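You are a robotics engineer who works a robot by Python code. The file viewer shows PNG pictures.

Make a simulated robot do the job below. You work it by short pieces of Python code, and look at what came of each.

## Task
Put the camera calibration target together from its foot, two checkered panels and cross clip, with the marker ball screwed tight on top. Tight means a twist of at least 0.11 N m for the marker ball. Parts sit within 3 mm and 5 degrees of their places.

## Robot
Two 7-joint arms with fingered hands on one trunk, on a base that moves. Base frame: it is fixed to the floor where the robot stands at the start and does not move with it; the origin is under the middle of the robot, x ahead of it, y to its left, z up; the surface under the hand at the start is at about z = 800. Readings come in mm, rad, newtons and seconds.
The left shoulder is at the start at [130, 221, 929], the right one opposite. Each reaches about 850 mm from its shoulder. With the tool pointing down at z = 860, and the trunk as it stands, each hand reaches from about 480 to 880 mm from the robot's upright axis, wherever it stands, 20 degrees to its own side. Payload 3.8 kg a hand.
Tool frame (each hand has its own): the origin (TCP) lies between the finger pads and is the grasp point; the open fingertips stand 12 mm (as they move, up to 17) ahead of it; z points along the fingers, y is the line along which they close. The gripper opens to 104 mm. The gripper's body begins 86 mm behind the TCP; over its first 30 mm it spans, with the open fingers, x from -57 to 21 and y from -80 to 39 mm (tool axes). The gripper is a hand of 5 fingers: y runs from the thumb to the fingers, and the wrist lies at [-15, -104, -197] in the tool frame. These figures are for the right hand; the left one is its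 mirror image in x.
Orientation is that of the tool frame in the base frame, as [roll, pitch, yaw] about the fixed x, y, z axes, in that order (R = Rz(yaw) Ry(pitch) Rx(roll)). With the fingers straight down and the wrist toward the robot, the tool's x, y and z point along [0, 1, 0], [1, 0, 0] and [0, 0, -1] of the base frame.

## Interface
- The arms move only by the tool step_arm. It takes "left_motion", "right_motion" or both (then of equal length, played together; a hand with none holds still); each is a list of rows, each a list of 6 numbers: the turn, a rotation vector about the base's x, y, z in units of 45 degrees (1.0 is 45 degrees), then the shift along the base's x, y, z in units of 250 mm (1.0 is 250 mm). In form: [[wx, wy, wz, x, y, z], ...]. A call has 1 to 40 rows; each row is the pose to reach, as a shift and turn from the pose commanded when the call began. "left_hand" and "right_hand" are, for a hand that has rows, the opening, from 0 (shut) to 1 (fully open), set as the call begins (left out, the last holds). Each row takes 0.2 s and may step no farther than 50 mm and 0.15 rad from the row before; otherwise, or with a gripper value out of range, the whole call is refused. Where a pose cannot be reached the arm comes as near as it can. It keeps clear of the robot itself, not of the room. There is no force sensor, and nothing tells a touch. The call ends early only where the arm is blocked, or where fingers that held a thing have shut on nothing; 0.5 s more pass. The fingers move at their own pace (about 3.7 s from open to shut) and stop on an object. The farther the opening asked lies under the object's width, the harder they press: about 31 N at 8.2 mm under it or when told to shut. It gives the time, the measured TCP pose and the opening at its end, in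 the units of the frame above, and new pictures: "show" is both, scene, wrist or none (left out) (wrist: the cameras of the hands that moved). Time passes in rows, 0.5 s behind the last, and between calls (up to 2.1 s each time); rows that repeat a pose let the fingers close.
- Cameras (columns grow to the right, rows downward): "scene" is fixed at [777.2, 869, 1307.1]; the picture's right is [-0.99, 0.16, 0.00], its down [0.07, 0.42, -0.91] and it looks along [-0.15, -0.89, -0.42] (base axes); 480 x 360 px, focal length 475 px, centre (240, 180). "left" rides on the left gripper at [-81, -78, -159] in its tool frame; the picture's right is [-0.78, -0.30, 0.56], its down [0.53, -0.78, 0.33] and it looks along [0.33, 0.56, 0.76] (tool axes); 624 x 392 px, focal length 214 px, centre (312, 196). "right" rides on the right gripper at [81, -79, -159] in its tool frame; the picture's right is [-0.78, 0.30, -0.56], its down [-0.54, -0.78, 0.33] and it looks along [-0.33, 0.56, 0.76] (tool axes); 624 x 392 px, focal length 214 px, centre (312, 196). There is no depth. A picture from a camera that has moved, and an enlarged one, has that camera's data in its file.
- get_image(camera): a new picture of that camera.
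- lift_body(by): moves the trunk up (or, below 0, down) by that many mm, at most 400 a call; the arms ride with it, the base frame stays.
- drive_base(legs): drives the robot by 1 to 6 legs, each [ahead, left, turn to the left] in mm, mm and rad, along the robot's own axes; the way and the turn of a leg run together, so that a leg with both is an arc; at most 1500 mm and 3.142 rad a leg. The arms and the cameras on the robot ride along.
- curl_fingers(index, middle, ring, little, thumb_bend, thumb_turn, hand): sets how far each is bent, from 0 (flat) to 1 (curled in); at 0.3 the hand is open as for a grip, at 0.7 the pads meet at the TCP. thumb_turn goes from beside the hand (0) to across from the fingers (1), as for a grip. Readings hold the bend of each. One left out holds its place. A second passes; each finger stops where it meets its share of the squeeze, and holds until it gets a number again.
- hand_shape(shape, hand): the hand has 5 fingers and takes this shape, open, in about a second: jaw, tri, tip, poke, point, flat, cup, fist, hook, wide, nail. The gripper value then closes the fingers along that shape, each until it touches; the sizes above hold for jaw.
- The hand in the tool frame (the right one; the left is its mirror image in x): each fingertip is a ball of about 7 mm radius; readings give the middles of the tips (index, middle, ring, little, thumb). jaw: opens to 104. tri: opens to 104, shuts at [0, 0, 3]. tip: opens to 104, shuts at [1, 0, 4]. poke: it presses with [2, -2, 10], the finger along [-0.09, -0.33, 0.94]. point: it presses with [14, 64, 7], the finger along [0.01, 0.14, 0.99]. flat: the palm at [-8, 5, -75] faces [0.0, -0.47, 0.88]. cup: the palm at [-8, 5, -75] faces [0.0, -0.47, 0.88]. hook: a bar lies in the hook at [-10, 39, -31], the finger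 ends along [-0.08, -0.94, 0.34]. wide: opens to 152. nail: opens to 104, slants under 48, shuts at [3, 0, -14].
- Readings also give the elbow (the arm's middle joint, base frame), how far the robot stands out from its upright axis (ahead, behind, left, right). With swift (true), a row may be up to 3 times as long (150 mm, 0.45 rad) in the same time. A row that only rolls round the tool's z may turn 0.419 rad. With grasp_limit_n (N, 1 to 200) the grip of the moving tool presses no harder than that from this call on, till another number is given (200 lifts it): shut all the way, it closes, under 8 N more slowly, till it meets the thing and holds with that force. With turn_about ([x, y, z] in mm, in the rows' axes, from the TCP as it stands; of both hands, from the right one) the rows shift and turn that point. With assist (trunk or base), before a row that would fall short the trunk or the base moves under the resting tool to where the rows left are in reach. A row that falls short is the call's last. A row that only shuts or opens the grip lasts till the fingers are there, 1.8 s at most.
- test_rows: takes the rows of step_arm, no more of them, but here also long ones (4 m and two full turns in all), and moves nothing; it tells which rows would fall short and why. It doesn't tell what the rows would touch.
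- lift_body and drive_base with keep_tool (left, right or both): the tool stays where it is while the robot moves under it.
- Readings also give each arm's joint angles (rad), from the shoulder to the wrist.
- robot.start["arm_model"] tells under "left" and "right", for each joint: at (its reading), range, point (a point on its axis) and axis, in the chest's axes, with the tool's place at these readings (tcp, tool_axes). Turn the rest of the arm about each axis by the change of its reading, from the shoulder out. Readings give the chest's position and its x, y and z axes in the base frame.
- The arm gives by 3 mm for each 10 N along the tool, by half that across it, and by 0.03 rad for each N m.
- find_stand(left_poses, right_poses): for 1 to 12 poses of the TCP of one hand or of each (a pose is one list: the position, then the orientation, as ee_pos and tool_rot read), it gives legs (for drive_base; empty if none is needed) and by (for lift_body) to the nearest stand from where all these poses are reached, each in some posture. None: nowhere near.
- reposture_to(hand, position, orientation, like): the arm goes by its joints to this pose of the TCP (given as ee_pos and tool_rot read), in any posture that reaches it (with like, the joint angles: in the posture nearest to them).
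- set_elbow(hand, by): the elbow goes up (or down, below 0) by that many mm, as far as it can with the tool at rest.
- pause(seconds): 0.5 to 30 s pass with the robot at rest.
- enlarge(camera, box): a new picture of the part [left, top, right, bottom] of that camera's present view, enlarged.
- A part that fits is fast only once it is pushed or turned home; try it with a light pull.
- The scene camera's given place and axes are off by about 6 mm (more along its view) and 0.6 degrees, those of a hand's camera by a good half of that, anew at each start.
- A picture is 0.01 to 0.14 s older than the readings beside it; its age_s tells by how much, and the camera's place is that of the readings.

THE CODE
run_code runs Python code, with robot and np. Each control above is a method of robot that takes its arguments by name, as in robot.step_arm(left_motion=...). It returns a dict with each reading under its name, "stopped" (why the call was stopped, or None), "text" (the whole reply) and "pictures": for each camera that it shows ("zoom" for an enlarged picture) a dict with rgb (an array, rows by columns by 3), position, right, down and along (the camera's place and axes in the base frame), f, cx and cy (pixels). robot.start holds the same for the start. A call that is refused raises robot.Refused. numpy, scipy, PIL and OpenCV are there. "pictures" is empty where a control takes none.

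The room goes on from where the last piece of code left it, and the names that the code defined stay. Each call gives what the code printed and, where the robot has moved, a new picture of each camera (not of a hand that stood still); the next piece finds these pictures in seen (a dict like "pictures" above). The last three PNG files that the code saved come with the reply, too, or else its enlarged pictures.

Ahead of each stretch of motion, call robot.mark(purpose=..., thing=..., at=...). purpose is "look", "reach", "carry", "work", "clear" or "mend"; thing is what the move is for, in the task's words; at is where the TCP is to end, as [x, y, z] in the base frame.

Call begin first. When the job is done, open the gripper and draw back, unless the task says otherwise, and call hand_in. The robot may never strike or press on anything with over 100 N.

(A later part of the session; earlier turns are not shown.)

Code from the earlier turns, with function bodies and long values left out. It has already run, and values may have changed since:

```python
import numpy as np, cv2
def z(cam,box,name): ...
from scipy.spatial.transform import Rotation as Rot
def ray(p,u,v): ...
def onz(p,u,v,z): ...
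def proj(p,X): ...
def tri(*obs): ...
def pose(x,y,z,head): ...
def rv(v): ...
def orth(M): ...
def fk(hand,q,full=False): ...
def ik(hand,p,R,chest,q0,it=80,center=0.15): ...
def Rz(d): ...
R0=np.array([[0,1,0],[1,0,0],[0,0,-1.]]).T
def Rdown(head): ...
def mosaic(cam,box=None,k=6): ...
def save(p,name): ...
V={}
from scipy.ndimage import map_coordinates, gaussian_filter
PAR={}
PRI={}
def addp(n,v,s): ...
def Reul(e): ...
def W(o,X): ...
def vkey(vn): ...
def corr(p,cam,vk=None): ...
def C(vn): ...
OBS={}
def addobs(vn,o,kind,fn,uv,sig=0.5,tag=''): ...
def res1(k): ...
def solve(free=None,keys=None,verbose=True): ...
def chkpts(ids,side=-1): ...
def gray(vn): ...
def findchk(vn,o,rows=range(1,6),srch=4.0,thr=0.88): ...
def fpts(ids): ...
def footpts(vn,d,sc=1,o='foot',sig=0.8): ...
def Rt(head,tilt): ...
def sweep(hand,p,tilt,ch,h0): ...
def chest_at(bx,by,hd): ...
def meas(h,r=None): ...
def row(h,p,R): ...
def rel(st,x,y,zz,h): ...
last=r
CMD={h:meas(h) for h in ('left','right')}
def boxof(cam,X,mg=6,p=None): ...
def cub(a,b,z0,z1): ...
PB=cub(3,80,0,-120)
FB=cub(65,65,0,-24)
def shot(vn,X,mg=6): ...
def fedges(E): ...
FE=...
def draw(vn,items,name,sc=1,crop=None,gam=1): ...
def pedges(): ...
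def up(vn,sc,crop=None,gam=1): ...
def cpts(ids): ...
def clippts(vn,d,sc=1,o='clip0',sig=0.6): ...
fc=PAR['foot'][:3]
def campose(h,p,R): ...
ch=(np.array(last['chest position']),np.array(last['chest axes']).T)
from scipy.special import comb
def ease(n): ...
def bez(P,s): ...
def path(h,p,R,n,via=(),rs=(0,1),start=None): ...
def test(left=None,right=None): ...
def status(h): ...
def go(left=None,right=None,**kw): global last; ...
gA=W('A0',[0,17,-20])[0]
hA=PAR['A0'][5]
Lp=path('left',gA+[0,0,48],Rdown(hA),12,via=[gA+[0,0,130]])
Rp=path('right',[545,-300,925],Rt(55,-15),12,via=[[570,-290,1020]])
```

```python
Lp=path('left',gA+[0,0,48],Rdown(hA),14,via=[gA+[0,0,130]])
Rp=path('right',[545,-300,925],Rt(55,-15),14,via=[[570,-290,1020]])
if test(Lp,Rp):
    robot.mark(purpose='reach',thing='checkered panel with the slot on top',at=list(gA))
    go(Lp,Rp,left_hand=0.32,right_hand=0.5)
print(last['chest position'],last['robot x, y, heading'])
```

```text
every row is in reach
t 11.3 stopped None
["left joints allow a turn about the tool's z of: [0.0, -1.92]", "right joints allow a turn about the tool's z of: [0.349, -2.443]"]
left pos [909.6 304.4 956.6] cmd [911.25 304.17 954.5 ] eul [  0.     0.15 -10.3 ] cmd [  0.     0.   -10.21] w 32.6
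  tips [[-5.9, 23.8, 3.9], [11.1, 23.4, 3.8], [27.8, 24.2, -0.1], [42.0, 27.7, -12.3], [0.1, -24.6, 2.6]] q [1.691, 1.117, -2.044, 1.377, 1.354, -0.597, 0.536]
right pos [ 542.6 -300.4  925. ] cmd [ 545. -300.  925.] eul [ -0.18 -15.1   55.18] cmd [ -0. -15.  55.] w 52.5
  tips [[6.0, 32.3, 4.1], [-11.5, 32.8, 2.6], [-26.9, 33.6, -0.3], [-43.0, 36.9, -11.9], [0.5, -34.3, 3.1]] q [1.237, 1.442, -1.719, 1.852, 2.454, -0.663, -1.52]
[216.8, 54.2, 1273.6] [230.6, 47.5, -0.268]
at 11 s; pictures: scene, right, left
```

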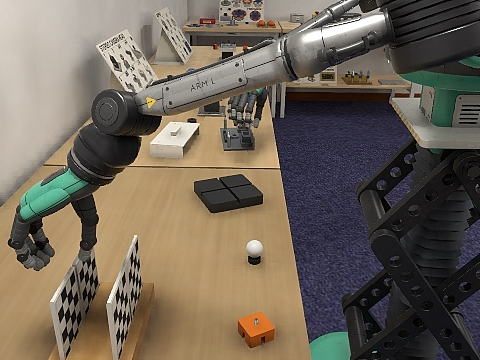

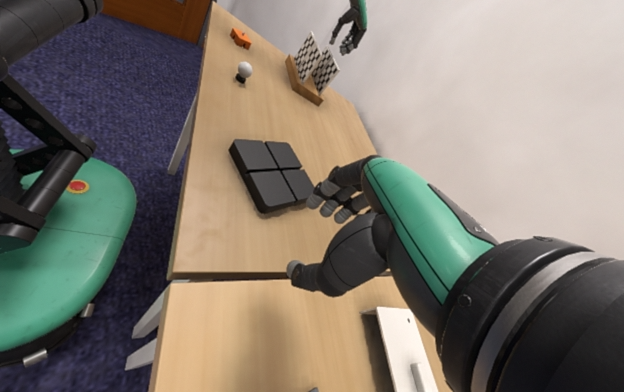

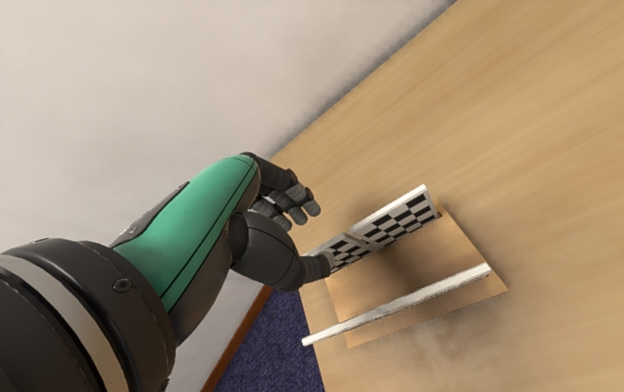

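```python
shot('l2_rack',W('A0',PB));shot('r2_rack',np.r_[W('A0',PB),W('B0',PB)]);shot('r2_foot',W('foot',FB))
print([findchk('l2_rack','A0',srch=7)],[findchk('r2_rack',o,srch=7) for o in ('A0','B0')])
draw('r2_foot',[('foot',fedges(FE))],'a.png',2,gam=0.7)
draw('l2_rack',[('A0',pedges())],'b.png');draw('r2_rack',[('A0',pedges()),('B0',pedges())],'c.png',2)
print(V['l2_rack']['position'],campose('left',*meas('left'))['position'],V['l1_rack']['position'],campose('left',np.array([757.5,245.4,1128.3]),Rot.from_euler('xyz',[-3.14,0,1.304]).as_matrix())['position'])
```

```text
[24] [7, 0]
[ 816.5  239.3 1115.3] [ 817.79  238.76 1115.8 ] [ 659.3  188.2 1287.5] [ 660.18  188.03 1287.43]
at 11 s; pictures: a.png, b.png, c.png
```

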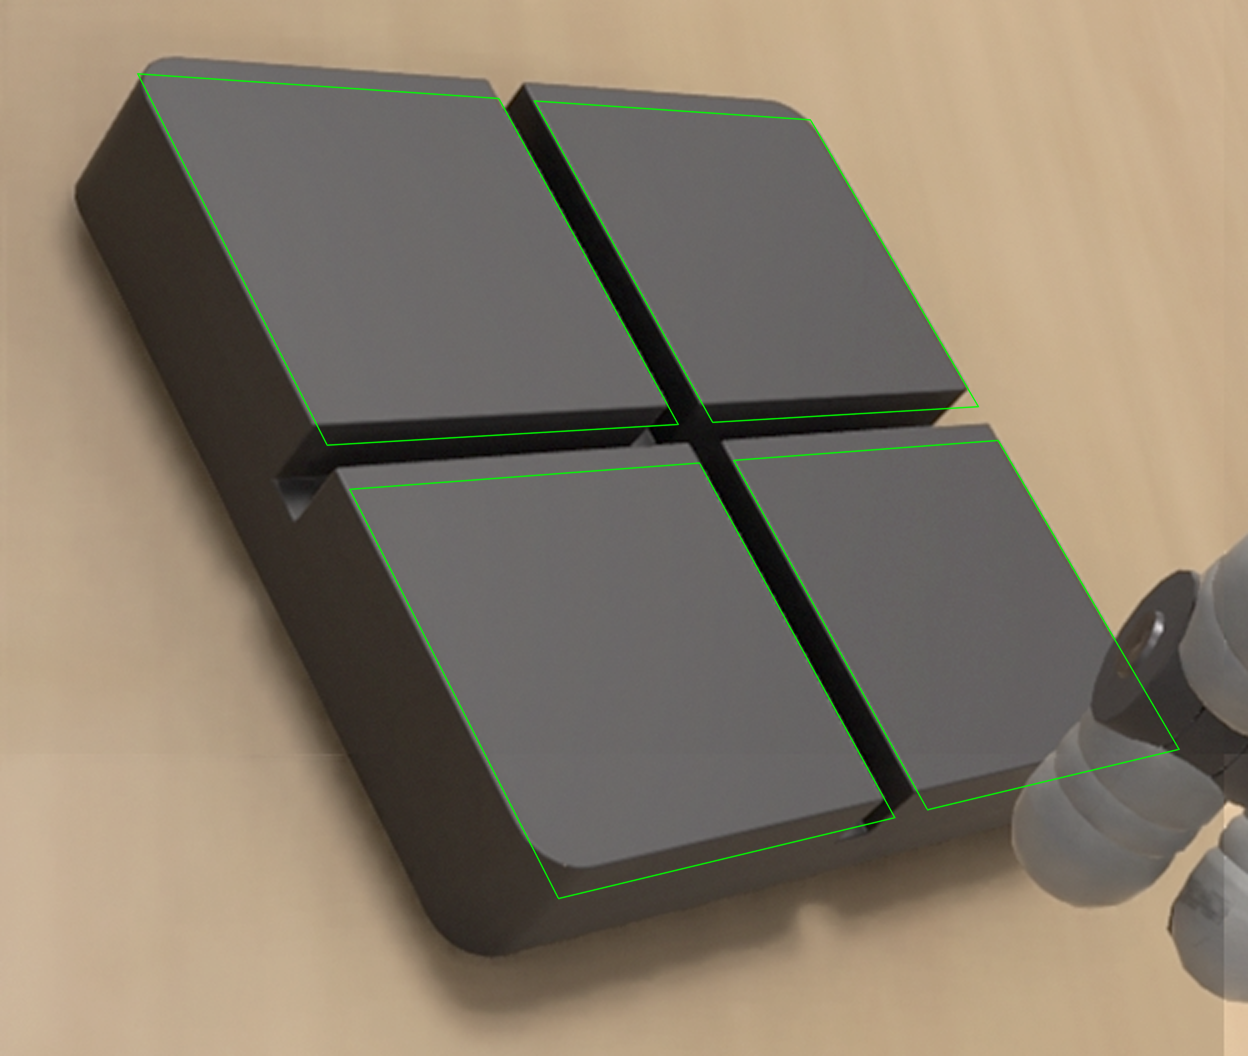

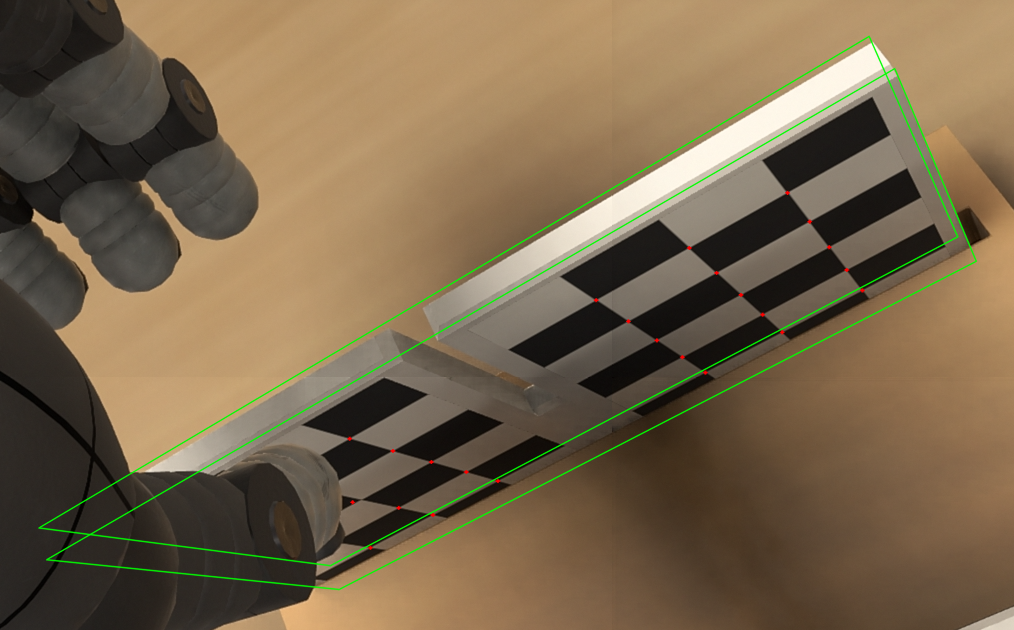

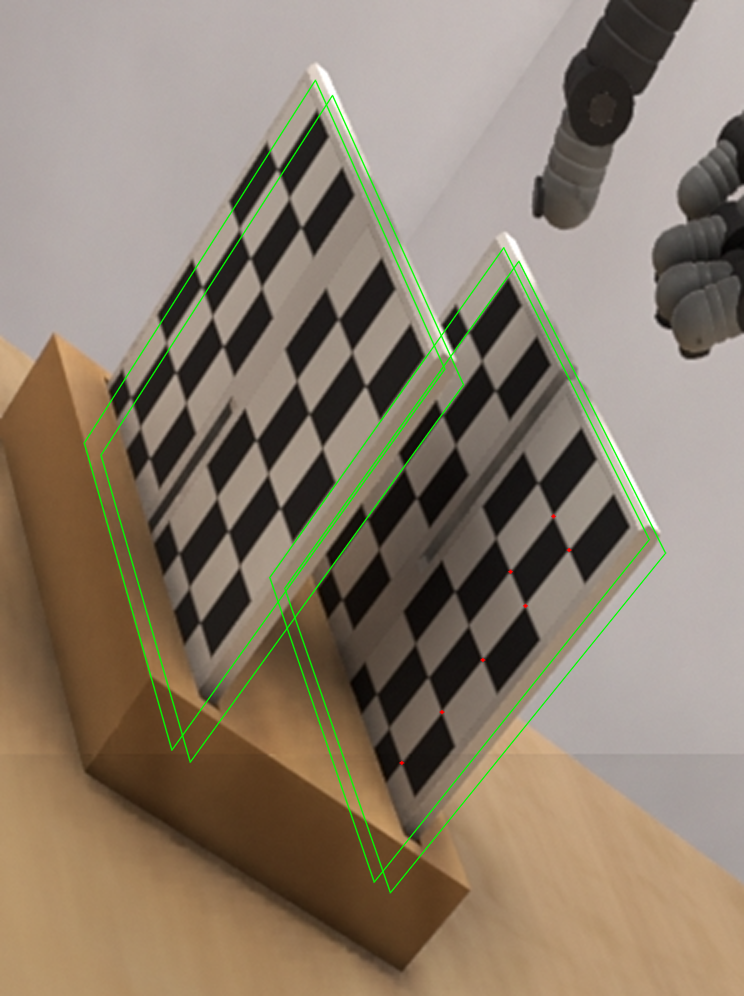

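```python
footpts('r2_foot',{(-1,2,0):(488,80),(1,2,0):(525,82),(-2,1,0):(314,425),(-2,-1,0):(337,468),(-1,1,0):(667,406),(1,1,0):(703,404),(-1,-1,0):(688,443),(1,-1,0):(723,441),(2,1,0):(968,389),(2,-1,0):(989,423),(-1,-2,0):(882,798),(1,-2,0):(915,791),(-2,1,1):(275,480),(-2,-1,1):(296,522)},2,sig=0.8)
del OBS[('r2_rack','A0','pt','')]
solve(verbose=False)
print([findchk('r2_rack',o,srch=6) for o in ('A0','B0')])
solve()
```

```text
[26, 30]
c_scene [ 3.44 -2.72  1.51  0.55  0.37 -0.56] +- [2.48 2.67 1.41 0.04 0.11 0.08]
c_left [ 0.87 -0.02  3.24 -0.15 -0.3   0.29] +- [1.4  1.66 2.27 0.09 0.08 0.11]
c_right [-0.05  1.08 -4.16 -0.11  0.07 -0.27] +- [2.01 1.17 1.83 0.1  0.1  0.1 ]
chk [17.01  8.    4.99] +- [0.02 0.02 1.  ]
fd [64.88  3.48 12.04 24.  ] +- [0.07 0.04 0.18 2.  ]
cd [20.92  3.44 13.74 21.29  9.34] +- [0.07 0.05 0.12 2.12 2.12]
pd [ 80. 112.] +- [ 2. 10.]
foot [ 628.36 -137.95  823.95   -0.     -0.     13.79] +- [0.73 0.92 2.63 0.02 0.02 0.13]
A0 [905.76 287.37 927.29   0.    -0.04 -10.2 ] +- [1.32 1.16 2.84 0.03 0.08 0.12]
B0 [836.86 299.76 927.23   0.01  -0.02 -10.2 ] +- [1.33 1.11 2.83 0.03 0.07 0.12]
clip0 [652.55 326.87 821.87  -0.     0.    18.07] +- [1.34 1.07 3.37 0.02 0.02 0.22]
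v_l0 [-0.48  0.58 -0.9   0.05 -0.01  0.02] +- [0.78 0.78 0.6  0.08 0.07 0.06]
v_r0 [-1.16 -0.45 -0.64  0.11  0.   -0.01] +- [0.94 1.28 0.87 0.14 0.12 0.08]
v_l1 [ 0.01  0.13 -0.13  0.03  0.01 -0.01] +- [0.3  0.31 0.28 0.05 0.05 0.05]
v_r1 [-0.08  0.03  0.07  0.   -0.01 -0.01] +- [0.33 0.34 0.34 0.07 0.07 0.06]
v_l2 [ 0.01 -0.13  0.16 -0.04 -0.02  0.02] +- [0.3  0.31 0.28 0.05 0.05 0.05]
v_r2 [ 0.1  -0.02 -0.07 -0.02  0.01  0.01] +- [0.33 0.35 0.34 0.06 0.06 0.06]
s0_rack/B0 30 0.15; l0_rack/B0 30 0.06; s0_foot/foot 13 0.31; r0_foot/foot 12 0.56; l0_foot/foot 4 1.07; s0_rack/A0 30 0.09; l0_rack/A0 12 0.05; l1_rack/A0 30 0.05; l1_rack/B0 30 0.05; r1_foot/foot 12 0.46; s0_clip/clip0 9 0.24; l0_clip/clip0 5 0.74; l1_clip/clip0 3 0.59; r0_misc/clip0 4 0.70; l2_rack/A0 24 0.08; r2_foot/foot 14 0.36; r2_rack/A0 26 0.07; r2_rack/B0 30 0.05
at 11 s; pictures: none, as the robot has not moved
```

```python
CMD={h:meas(h) for h in ('left','right')}
gA=W('A0',[0.5,18,-19])[0];hA=PAR['A0'][5]
robot.mark(purpose='reach',thing='checkered panel with the slot on top',at=list(gA))
go(path('left',gA,Rdown(hA),5),left_hand=0.2)
go([CMD['left']]*2,left_hand=0.0)
```

```text
t 12.7 stopped None
["left joints allow a turn about the tool's z of: [0.0, -1.745]"]
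left pos [910.9 304.6 908.1] cmd [909.46 304.99 908.29] eul [ -0.06   0.15 -10.3 ] cmd [  0.    0.  -10.2] w 19.5
  tips [[-6.5, 16.3, 4.7], [10.9, 16.3, 4.0], [27.1, 18.2, -0.1], [42.9, 20.2, -12.1], [0.4, -16.8, 3.3]] q [1.611, 1.051, -2.1, 1.295, 1.347, -0.475, 0.579]
t 15.1 stopped None
["left joints allow a turn about the tool's z of: [0.0, -1.745]"]
left pos [911.1 304.8 908.2] cmd [909.46 304.99 908.29] eul [ -0.06  -0.38 -10.53] cmd [  0.    0.  -10.2] w 0.0
  tips [[-6.4, 4.7, 4.1], [9.3, 6.2, 3.0], [27.6, 4.9, 1.0], [43.8, 5.2, -11.3], [0.2, -9.0, 3.4]] q [1.611, 1.054, -2.1, 1.299, 1.339, -0.466, 0.583]
at 15 s; pictures: scene, left
```

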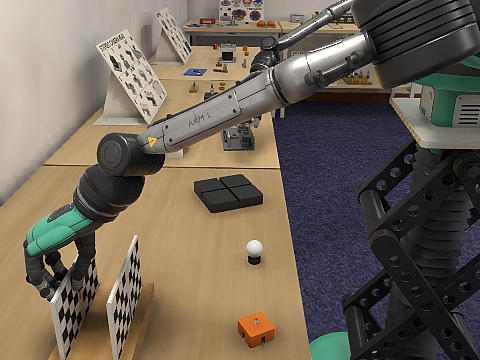

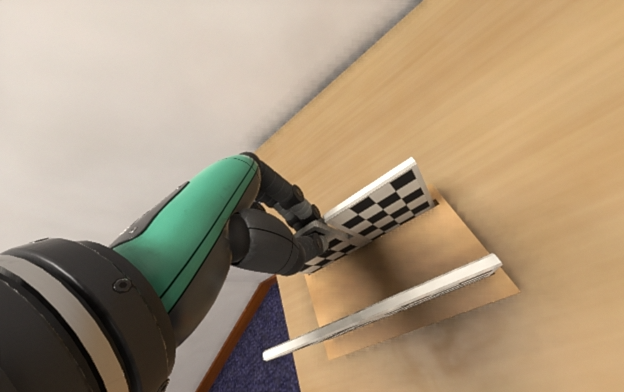

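```python
addp('A1',PAR['A0'],[20,20,20,10,10,10])
shot('l3_A',W('A0',PB));shot('s3_A',np.r_[W('A0',PB),[gA+[50,0,50]]]);V['r2_A3']=mosaic('right',[290,10,370,105])
print(findchk('l3_A','A1'),findchk('s3_A','A1'),findchk('r2_A3','A1'))
solve(['A1','v_l3'])
save(V['l3_A'],'a.png');save(V['s3_A'],'b.png');save(up('r2_A3',2),'c.png');print(last['text'])
```

```text
20 23 24
A1 [905.66 287.74 927.5   -0.05  -0.07  -9.95] +- [0.05 0.04 0.03 0.02 0.04 0.02]
v_l3 [-0.36  0.3  -0.29  0.06  0.04 -0.06] +- [0.14 0.15 0.11 0.04 0.04 0.03]
l3_A/A1 20 0.12; s3_A/A1 23 0.13; r2_A3/A1 24 0.06
time: 15.1
left_ee_pos: [911.1, 304.8, 908.2]
left_tool_rot: [3.135, 0.001, 1.387]
left_gripper_width: 0.0
left_shape: jaw
left_bend: [0.7, 0.71, 0.7, 0.71, 0.7, 1.0]
left_fingertips: [[-6.4, 4.7, 4.1], [9.3, 6.2, 3.0], [27.6, 4.9, 1.0], [43.8, 5.2, -11.3], [0.2, -9.0, 3.4]]
left_joint angles: [1.611, 1.054, -2.1, 1.299, 1.339, -0.466, 0.583]
left_elbow: [538.8, 445.5, 1257.8]
right_ee_pos: [542.6, -300.7, 925.1]
right_tool_rot: [2.88, 0.003, 2.531]
right_gripper_width: 52.5
right_shape: jaw
right_bend: [0.51, 0.5, 0.5, 0.5, 0.5, 1.0]
right_fingertips: [[6.0, 32.3, 4.1], [-11.5, 32.8, 2.6], [-26.9, 33.6, -0.3], [-43.0, 36.9, -11.9], [0.5, -34.3, 3.1]]
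right_joint angles: [1.239, 1.442, -1.717, 1.854, 2.452, -0.663, -1.515]
right_elbow: [177.9, -463.5, 1243.5]
left joints allow a turn about the tool's z of: [0.0, -1.745]
trunk travel left (down, up): [-345.0, 112.0]
robot x, y, heading: [230.6, 47.5, -0.268]
stands out: [630.0, 379.0, 526.0, 570.0]
chest position: [216.8, 53.7, 1273.1]
chest axes: [[0.9638, -0.2643, -0.0347], [0.2645, 0.9644, 0.0003], [0.0334, -0.0095, 0.9994]]
at 15 s; pictures: a.png, b.png, c.png
```

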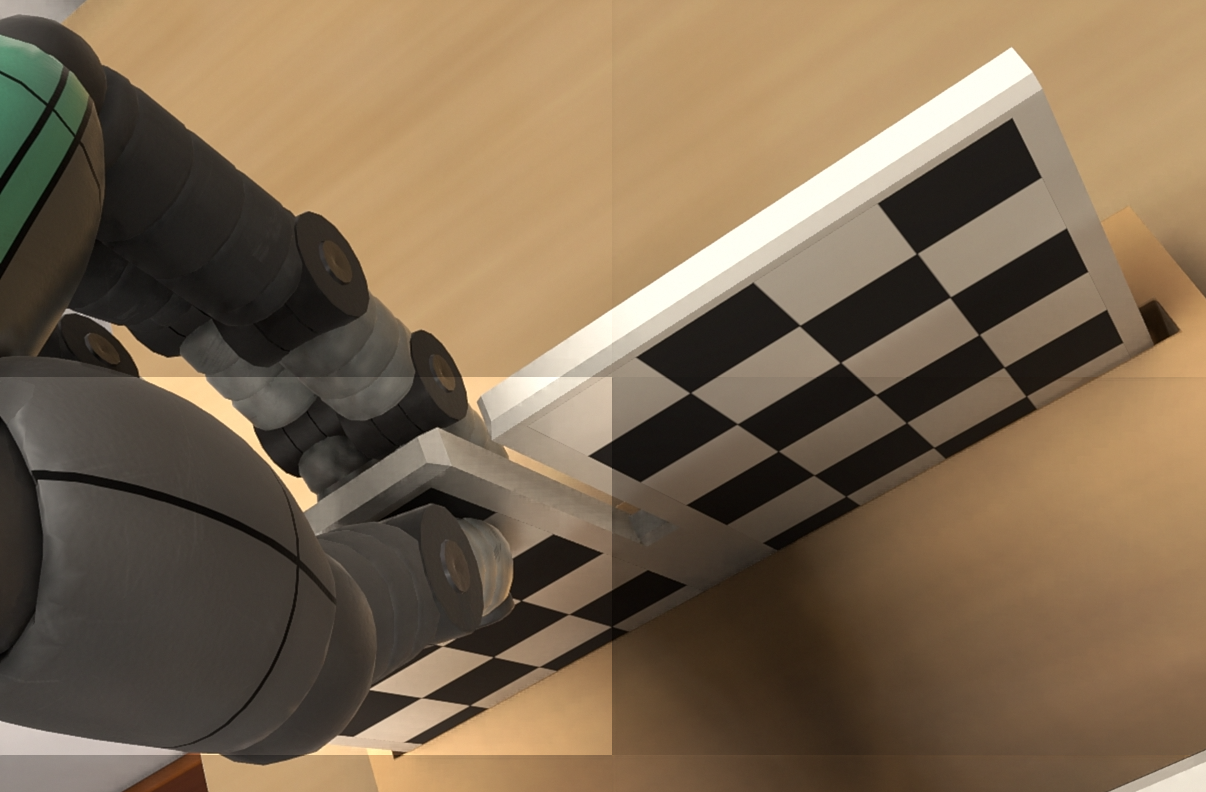

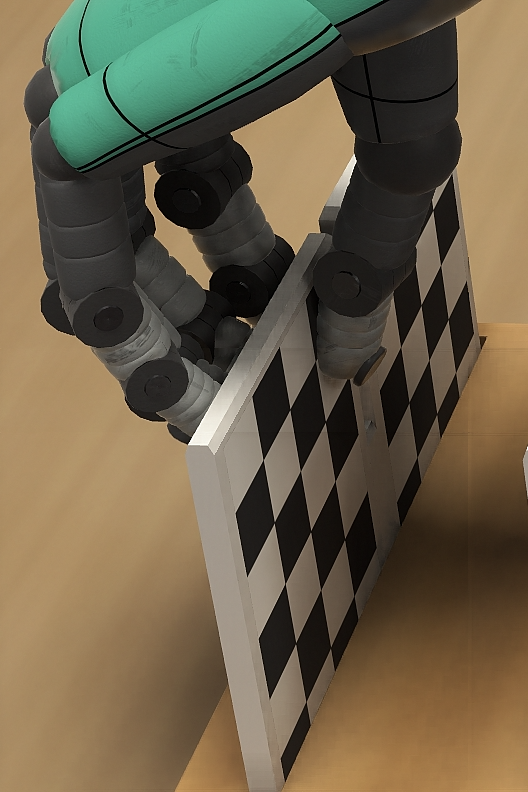

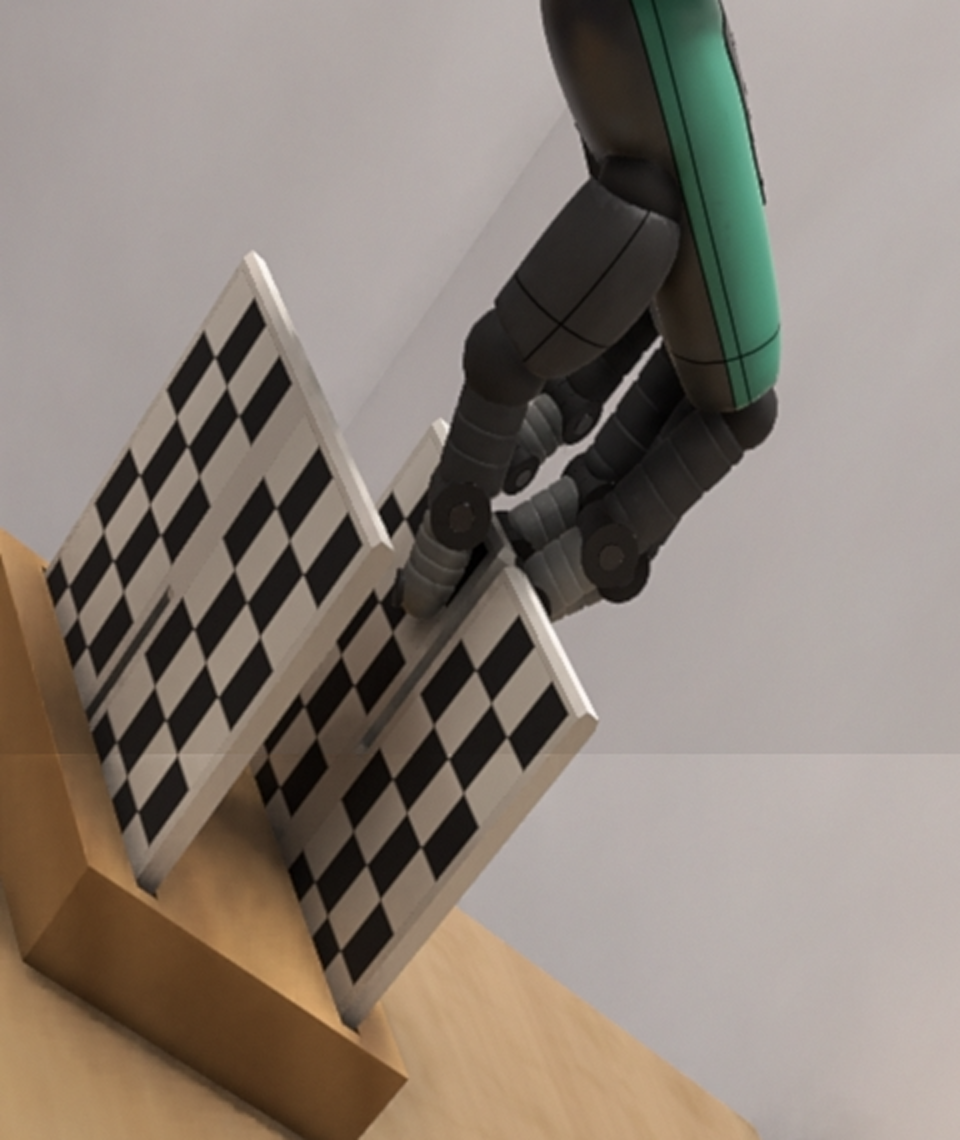

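```python
def inhand(o,h='left'):
    p,R=meas(h);Rh=R@R0.T
    return Rh.T@(PAR[o][:3]-p),Rh.T@Reul(PAR[o][3:])
def show_ih(ih): print('in hand',ih[0],Rot.from_matrix(ih[1]).as_euler('xyz',degrees=True))
def predict(ih,h='left'):
    p,R=meas(h);Rh=R@R0.T
    return np.r_[p+Rh@ih[0],Rot.from_matrix(Rh@ih[1]).as_euler('xyz',degrees=True)]
IH=inhand('A1');show_ih(IH)
robot.mark(purpose='carry',thing='checkered panel with the slot on top',at=list(W('foot',[0,18,89])[0]))
go(path('left',CMD['left'][0]+[0,0,45],CMD['left'][1],6))
addp('A2',predict(IH),[20,20,20,10,10,10])
shot('l4_A',W('A2',PB));shot('s4_A',W('A2',PB));shot('r2_A4',W('A2',PB))
for it in range(2):
    print([findchk(v,'A2',srch=6) for v in ('l4_A','s4_A','r2_A4')]);solve(['A2','v_l4'],verbose=it)
IH=inhand('A2');show_ih(IH)
draw('s4_A',[('A2',pedges())],'a.png');draw('r2_A4',[('A2',pedges())],'b.png',2)
```

```text
in hand [ -2.11 -17.78  19.29] [0.01 0.3  0.58]
t 17.4 stopped None
["left joints allow a turn about the tool's z of: [0.0, -1.92]"]
left pos [910.2 303.2 952. ] cmd [909.46 304.99 953.29] eul [  0.    -0.09 -10.07] cmd [  0.    0.  -10.2] w 0.0
  tips [[-5.5, 8.6, 5.5], [10.5, 5.1, 2.9], [27.7, 2.8, -0.7], [42.1, 1.3, -12.8], [-0.6, -7.5, 3.5]] q [1.691, 1.112, -2.058, 1.379, 1.333, -0.583, 0.565]
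[0, 0, 13]
Traceback (most recent call last):
  File "code26", line 15, in <module>
    print([findchk(v,'A2',srch=6) for v in ('l4_A','s4_A','r2_A4')]);solve(['A2','v_l4'],verbose=it)
                                                                     ~~~~~^^^^^^^^^^^^^^^^^^^^^^^^^^
  File "code11", line 36, in solve
    off=np.cumsum([0]+[len(PAR[n]) for n in free])
                           ~~~^^^
KeyError: 'v_l4'
at 17 s; pictures: scene, left, 127_zoom.png, 129_zoom.png, 130_zoom.png
```

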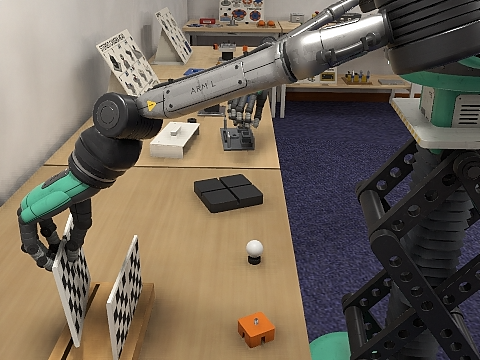

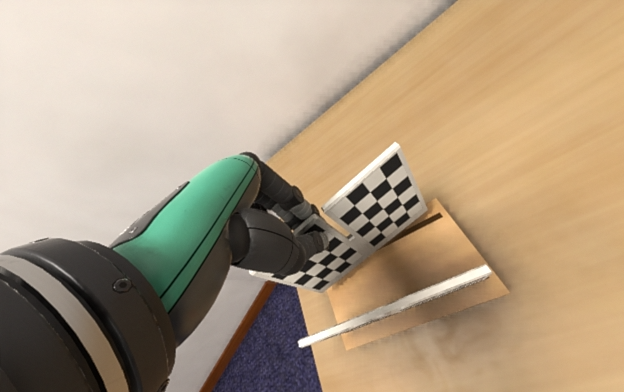

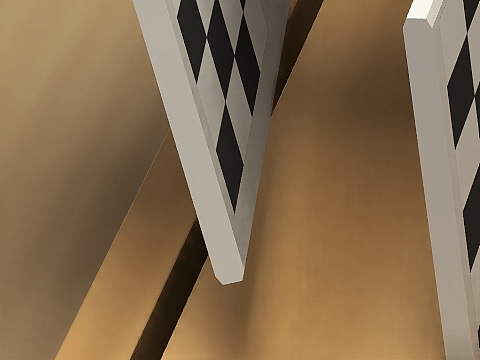

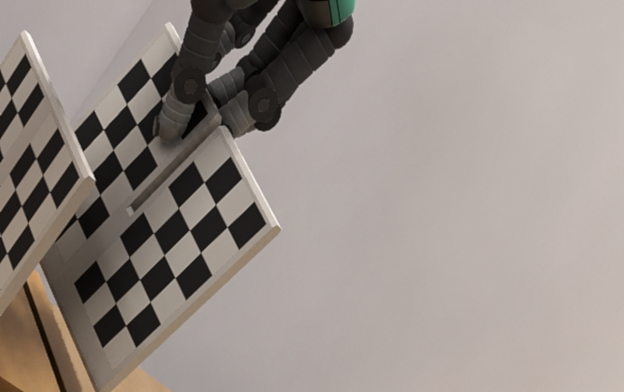

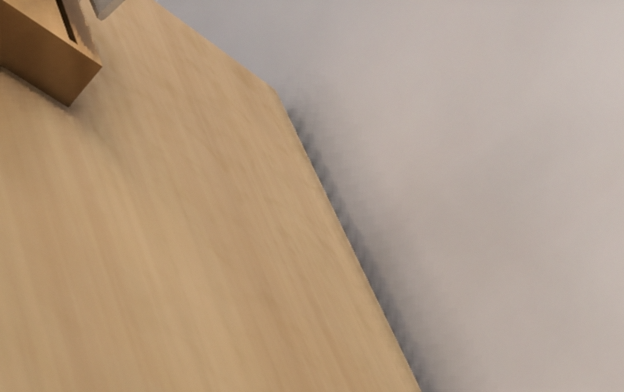

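```python
from scipy.optimize import minimize
def chkscore(pv,views,cs):
    s,g,v0=17,8,5;tot=0
    for vn,c in zip(views,cs):
        Rm=Reul(pv[3:]);side=1 if (c['position']-pv[:3])@Rm[:,0]>0 else -1
        X=SQ.copy();X[:,0]=3*side
        q=proj(c,X@Rm.T+pv[:3]);G=V[vn]['_gs']
        val=map_coordinates(G,[q[:,1],q[:,0]],order=1,cval=0)
        tot+=abs((val*SS).mean())
    return tot
SQ=[];SS=[]
for h in (1,-1):
    for i in range(4):
        for j in range(6):
            for a in (.2,.5,.8):
                for b in (.2,.5,.8):
                    SQ.append([0,h*(8+17*(i+a)),-5-17*(j+b)]);SS.append(h*(-1)**(i+j))
SQ=np.array(SQ,float);SS=np.array(SS,float)
def initpanel(o,views,pivot,rng=(8,10,14)):
    for vn in views:
        g=gray(vn);m=cv2.GaussianBlur(g,(0,0),40);V[vn]['_gs']=cv2.GaussianBlur(np.clip((g-m)/(m+10),-.6,.6),(0,0),2)
    cs=[C(v) for v in views];p0=PAR[o].copy();R0_=Reul(p0[3:])
    def pv(x):
        Rn=R0_@Reul(x[3:]);return np.r_[pivot+Rn@R0_.T@(p0[:3]-pivot)+x[:3],Rot.from_matrix(Rn).as_euler('xyz',degrees=True)]
    cand=[np.r_[0,0,0,a,b,c] for a in np.arange(-rng[0],rng[0]+.1,2) for b in np.arange(-rng[1],rng[1]+.1,2) for c in np.arange(-rng[2],rng[2]+.1,2)]
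    sc=np.array([chkscore(pv(x),views,cs) for x in cand])
    rs=[minimize(lambda x:-chkscore(pv(x),views,cs),cand[i],method='Nelder-Mead',options=dict(initial_simplex=cand[i]+np.r_[np.zeros((1,6)),np.eye(6)*1.5],maxfev=500)) for i in np.argsort(-sc)[:4]]
    b=min(rs,key=lambda r:r.fun);PAR[o]=pv(b.x);PRI[o]=PAR[o].copy();print('init',b.x,round(-b.fun,2))
def fitpanel(o,views,init=True,**kw):
    for k in [k for k in OBS if k[1]==o]: del OBS[k]
    if init: initpanel(o,views,meas('left')[0],**kw)
    for it in range(2):
        n=[findchk(v,o) for v in views];solve([o]+[vkey(v) for v in views if v[0]=='l' and vkey(v) in PAR],verbose=it)
shot('l4_A',W('A2',PB),20);shot('s4_A',W('A2',PB),15);shot('r2_A4',W('A2',PB),10)
fitpanel('A2',['l4_A','s4_A','r2_A4'])
IH=inhand('A2');show_ih(IH);PAR['pd'][1]=PRI['pd'][1]=125
draw('s4_A',[('A2',pedges())],'a.png');draw('r2_A4',[('A2',pedges())],'b.png',2);draw('l4_A',[('A2',pedges())],'c.png')
```

```text
init [ 2.23  0.83 -0.1   3.86  5.94 11.77] 1.17
A2 [913.07 284.2  970.31   4.41   6.32   2.32] +- [0.05 0.04 0.03 0.02 0.04 0.02]
v_l4 [-0.84 -0.13 -0.56  0.05 -0.01 -0.07] +- [0.15 0.15 0.09 0.04 0.04 0.03]
l4_A/A2 24 0.11; s4_A/A2 23 0.09; r2_A4/A2 25 0.11
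in hand [  6.17 -18.2   18.3 ] [ 4.43  6.41 12.4 ]
at 17 s; pictures: a.png, b.png, c.png
```

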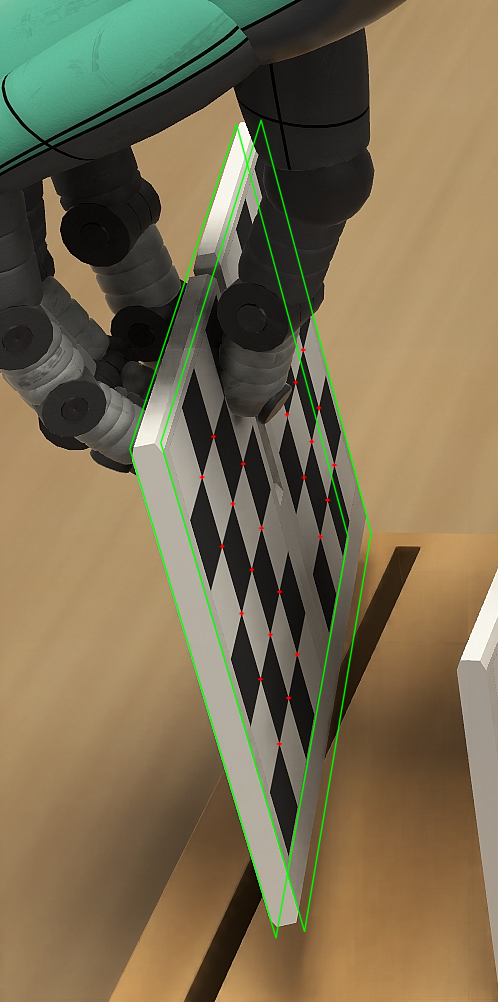

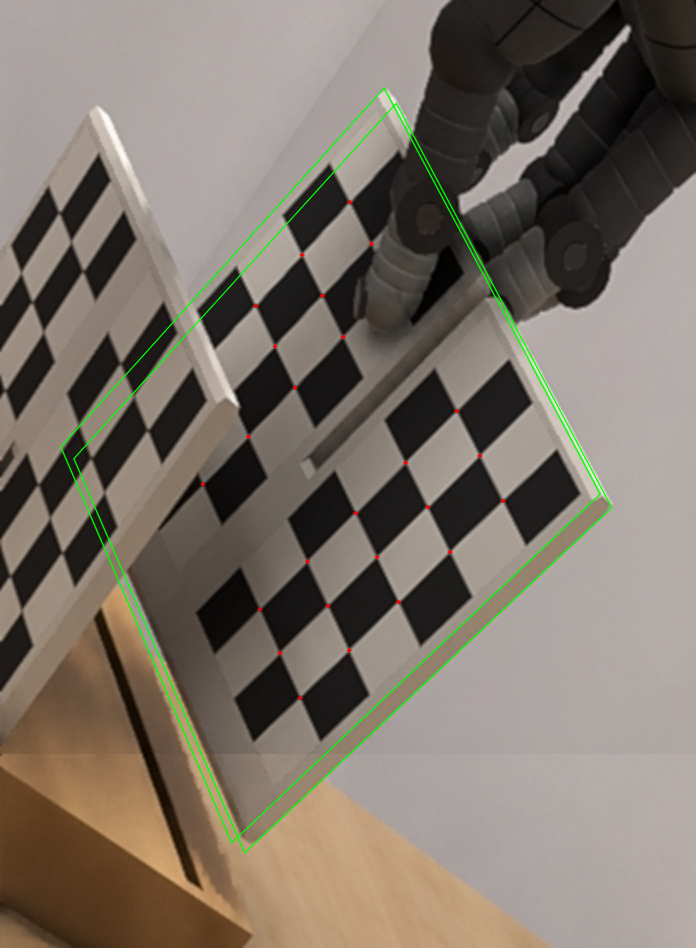

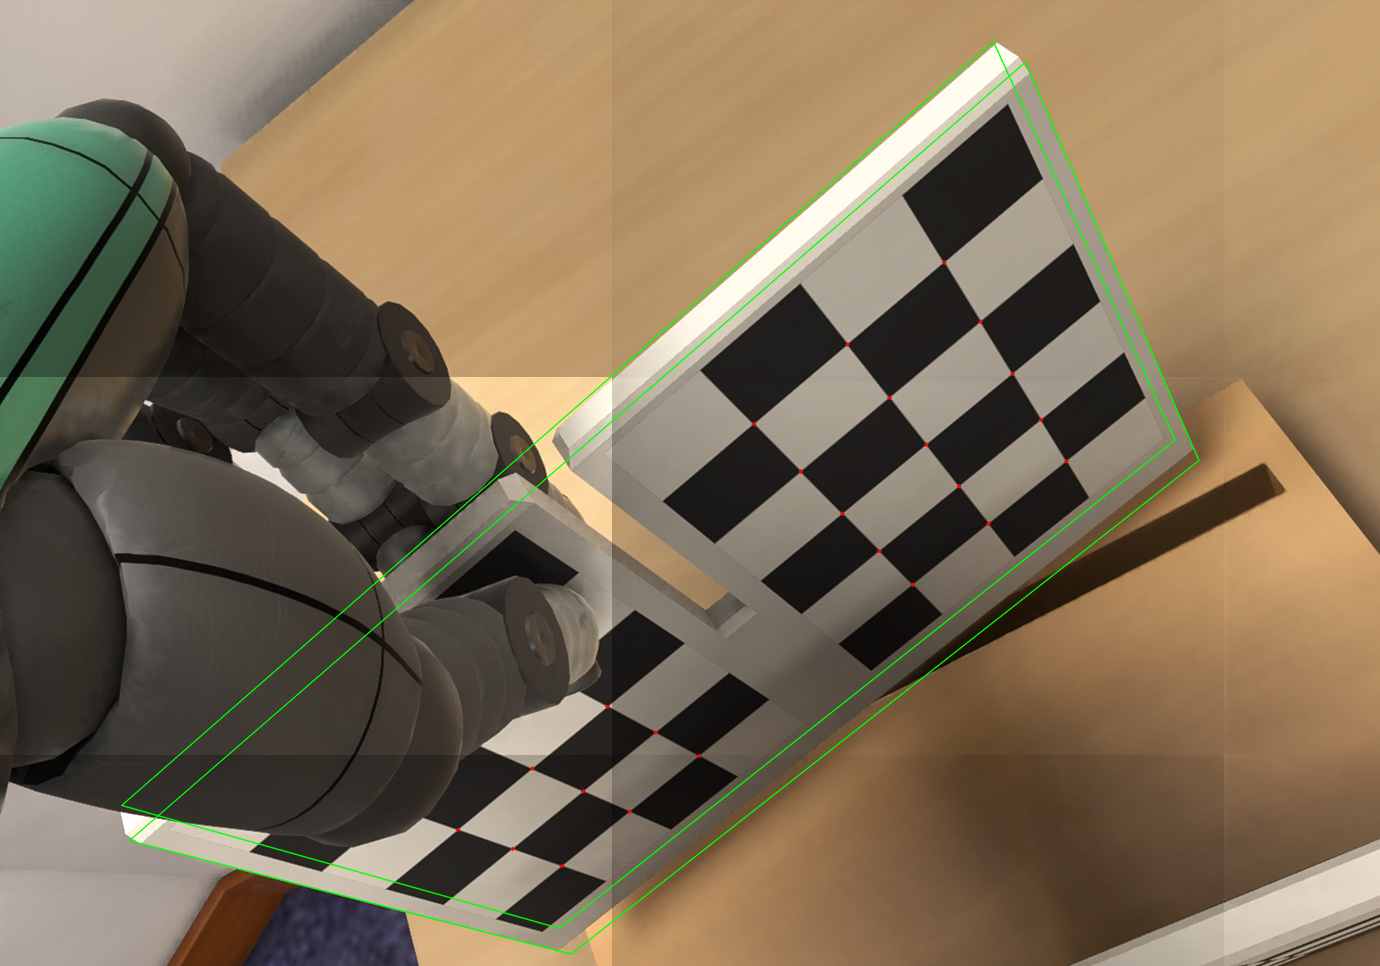

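```python
def ppts(ids): 
    L,H=PAR['pd'];return np.array([[0,a*L,-b*H] for a,b in ids])
addobs('s4_A','A2','pt',lambda:ppts([(1,1)]),[(287,925)],1,'e');addobs('l4_A','A2','pt',lambda:ppts([(-1,0)]),[(1007,50)],1.5,'e')
addobs('s0_rack','A0','pt',lambda:ppts([(1,0),(-1,0)]),[(71,445),(302,39)],1,'e');addobs('s0_rack','B0','pt',lambda:ppts([(1,0),(-1,0)]),[(411,451),(575,44)],1,'e')
solve(verbose=False);print(PAR['pd'],PAR['chk'],PAR['foot'],PAR['A2'])
IH=inhand('A2');show_ih(IH)
def handfor(ih,pos,Rm):
    Rh=Rm@ih[1].T;return np.array(pos)-Rh@ih[0],Rh@R0
CMD['left']=meas('left')
H=PAR['pd'][1];hf=PAR['foot'][5]
p,R=handfor(IH,W('foot',[0,0,H+16])[0],Rz(hf));print(p)
Lp=path('left',p,R,20,via=[[900,120,975],[800,-90,985]])
if test(Lp): go(Lp)
addp('A3',predict(IH),[20,20,20,10,10,10])
X=np.r_[W('A3',PB),W('foot',FB)]
shot('l5_A',X,10);shot('s5_A',X,8);shot('r2_A5',X,8)
fitpanel('A3',['l5_A','s5_A','r2_A5'],rng=(8,6,4))
IH=inhand('A3');show_ih(IH)
it3=[('A3',pedges()),('foot',fedges(FE))]
draw('s5_A',it3,'a.png',1.5);draw('r2_A5',it3,'b.png');draw('l5_A',it3,'c.png',gam=0.7)
```

```text
[ 80.06 120.22] [17.02  8.01  4.02] [ 628.48 -137.81  823.69    0.     -0.     13.75] [913.51 284.33 969.07   4.41   6.34   2.28]
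in hand [  6.58 -18.01  17.05] [ 4.43  6.43 12.36]
[ 623.66 -120.86  941.26]
every row is in reach
t 22.0 stopped None
["left joints allow a turn about the tool's z of: [1.745, -1.222]"]
left pos [ 624.  -119.8  940.3] cmd [ 623.66 -120.86  941.26] eul [-3.06 -7.36  1.78] cmd [-2.98 -7.22  1.83] w 0.0
  tips [[-5.4, 7.6, 5.0], [10.7, 6.0, 4.5], [26.9, 3.3, 0.2], [42.1, 1.3, -12.8], [-0.6, -7.5, 3.5]] q [1.536, 0.134, -1.948, 1.836, 0.696, -1.592, 2.182]
init [-1.39 -0.85  1.87 -0.19 -1.16 -1.86] 1.26
A3 [ 626.26 -137.1   959.55   -0.77   -0.99   11.82] +- [0.05 0.04 0.02 0.02 0.05 0.03]
v_l5 [-0.25  1.31  0.31 -0.13 -0.02  0.03] +- [0.15 0.16 0.1  0.04 0.04 0.03]
l5_A/A3 24 0.09; s5_A/A3 21 0.28; r2_A5/A3 28 0.27
in hand [  4.17 -18.34  17.92] [ 3.54  5.71 10.41]
at 22 s; pictures: scene, left, a.png, b.png, c.png
```

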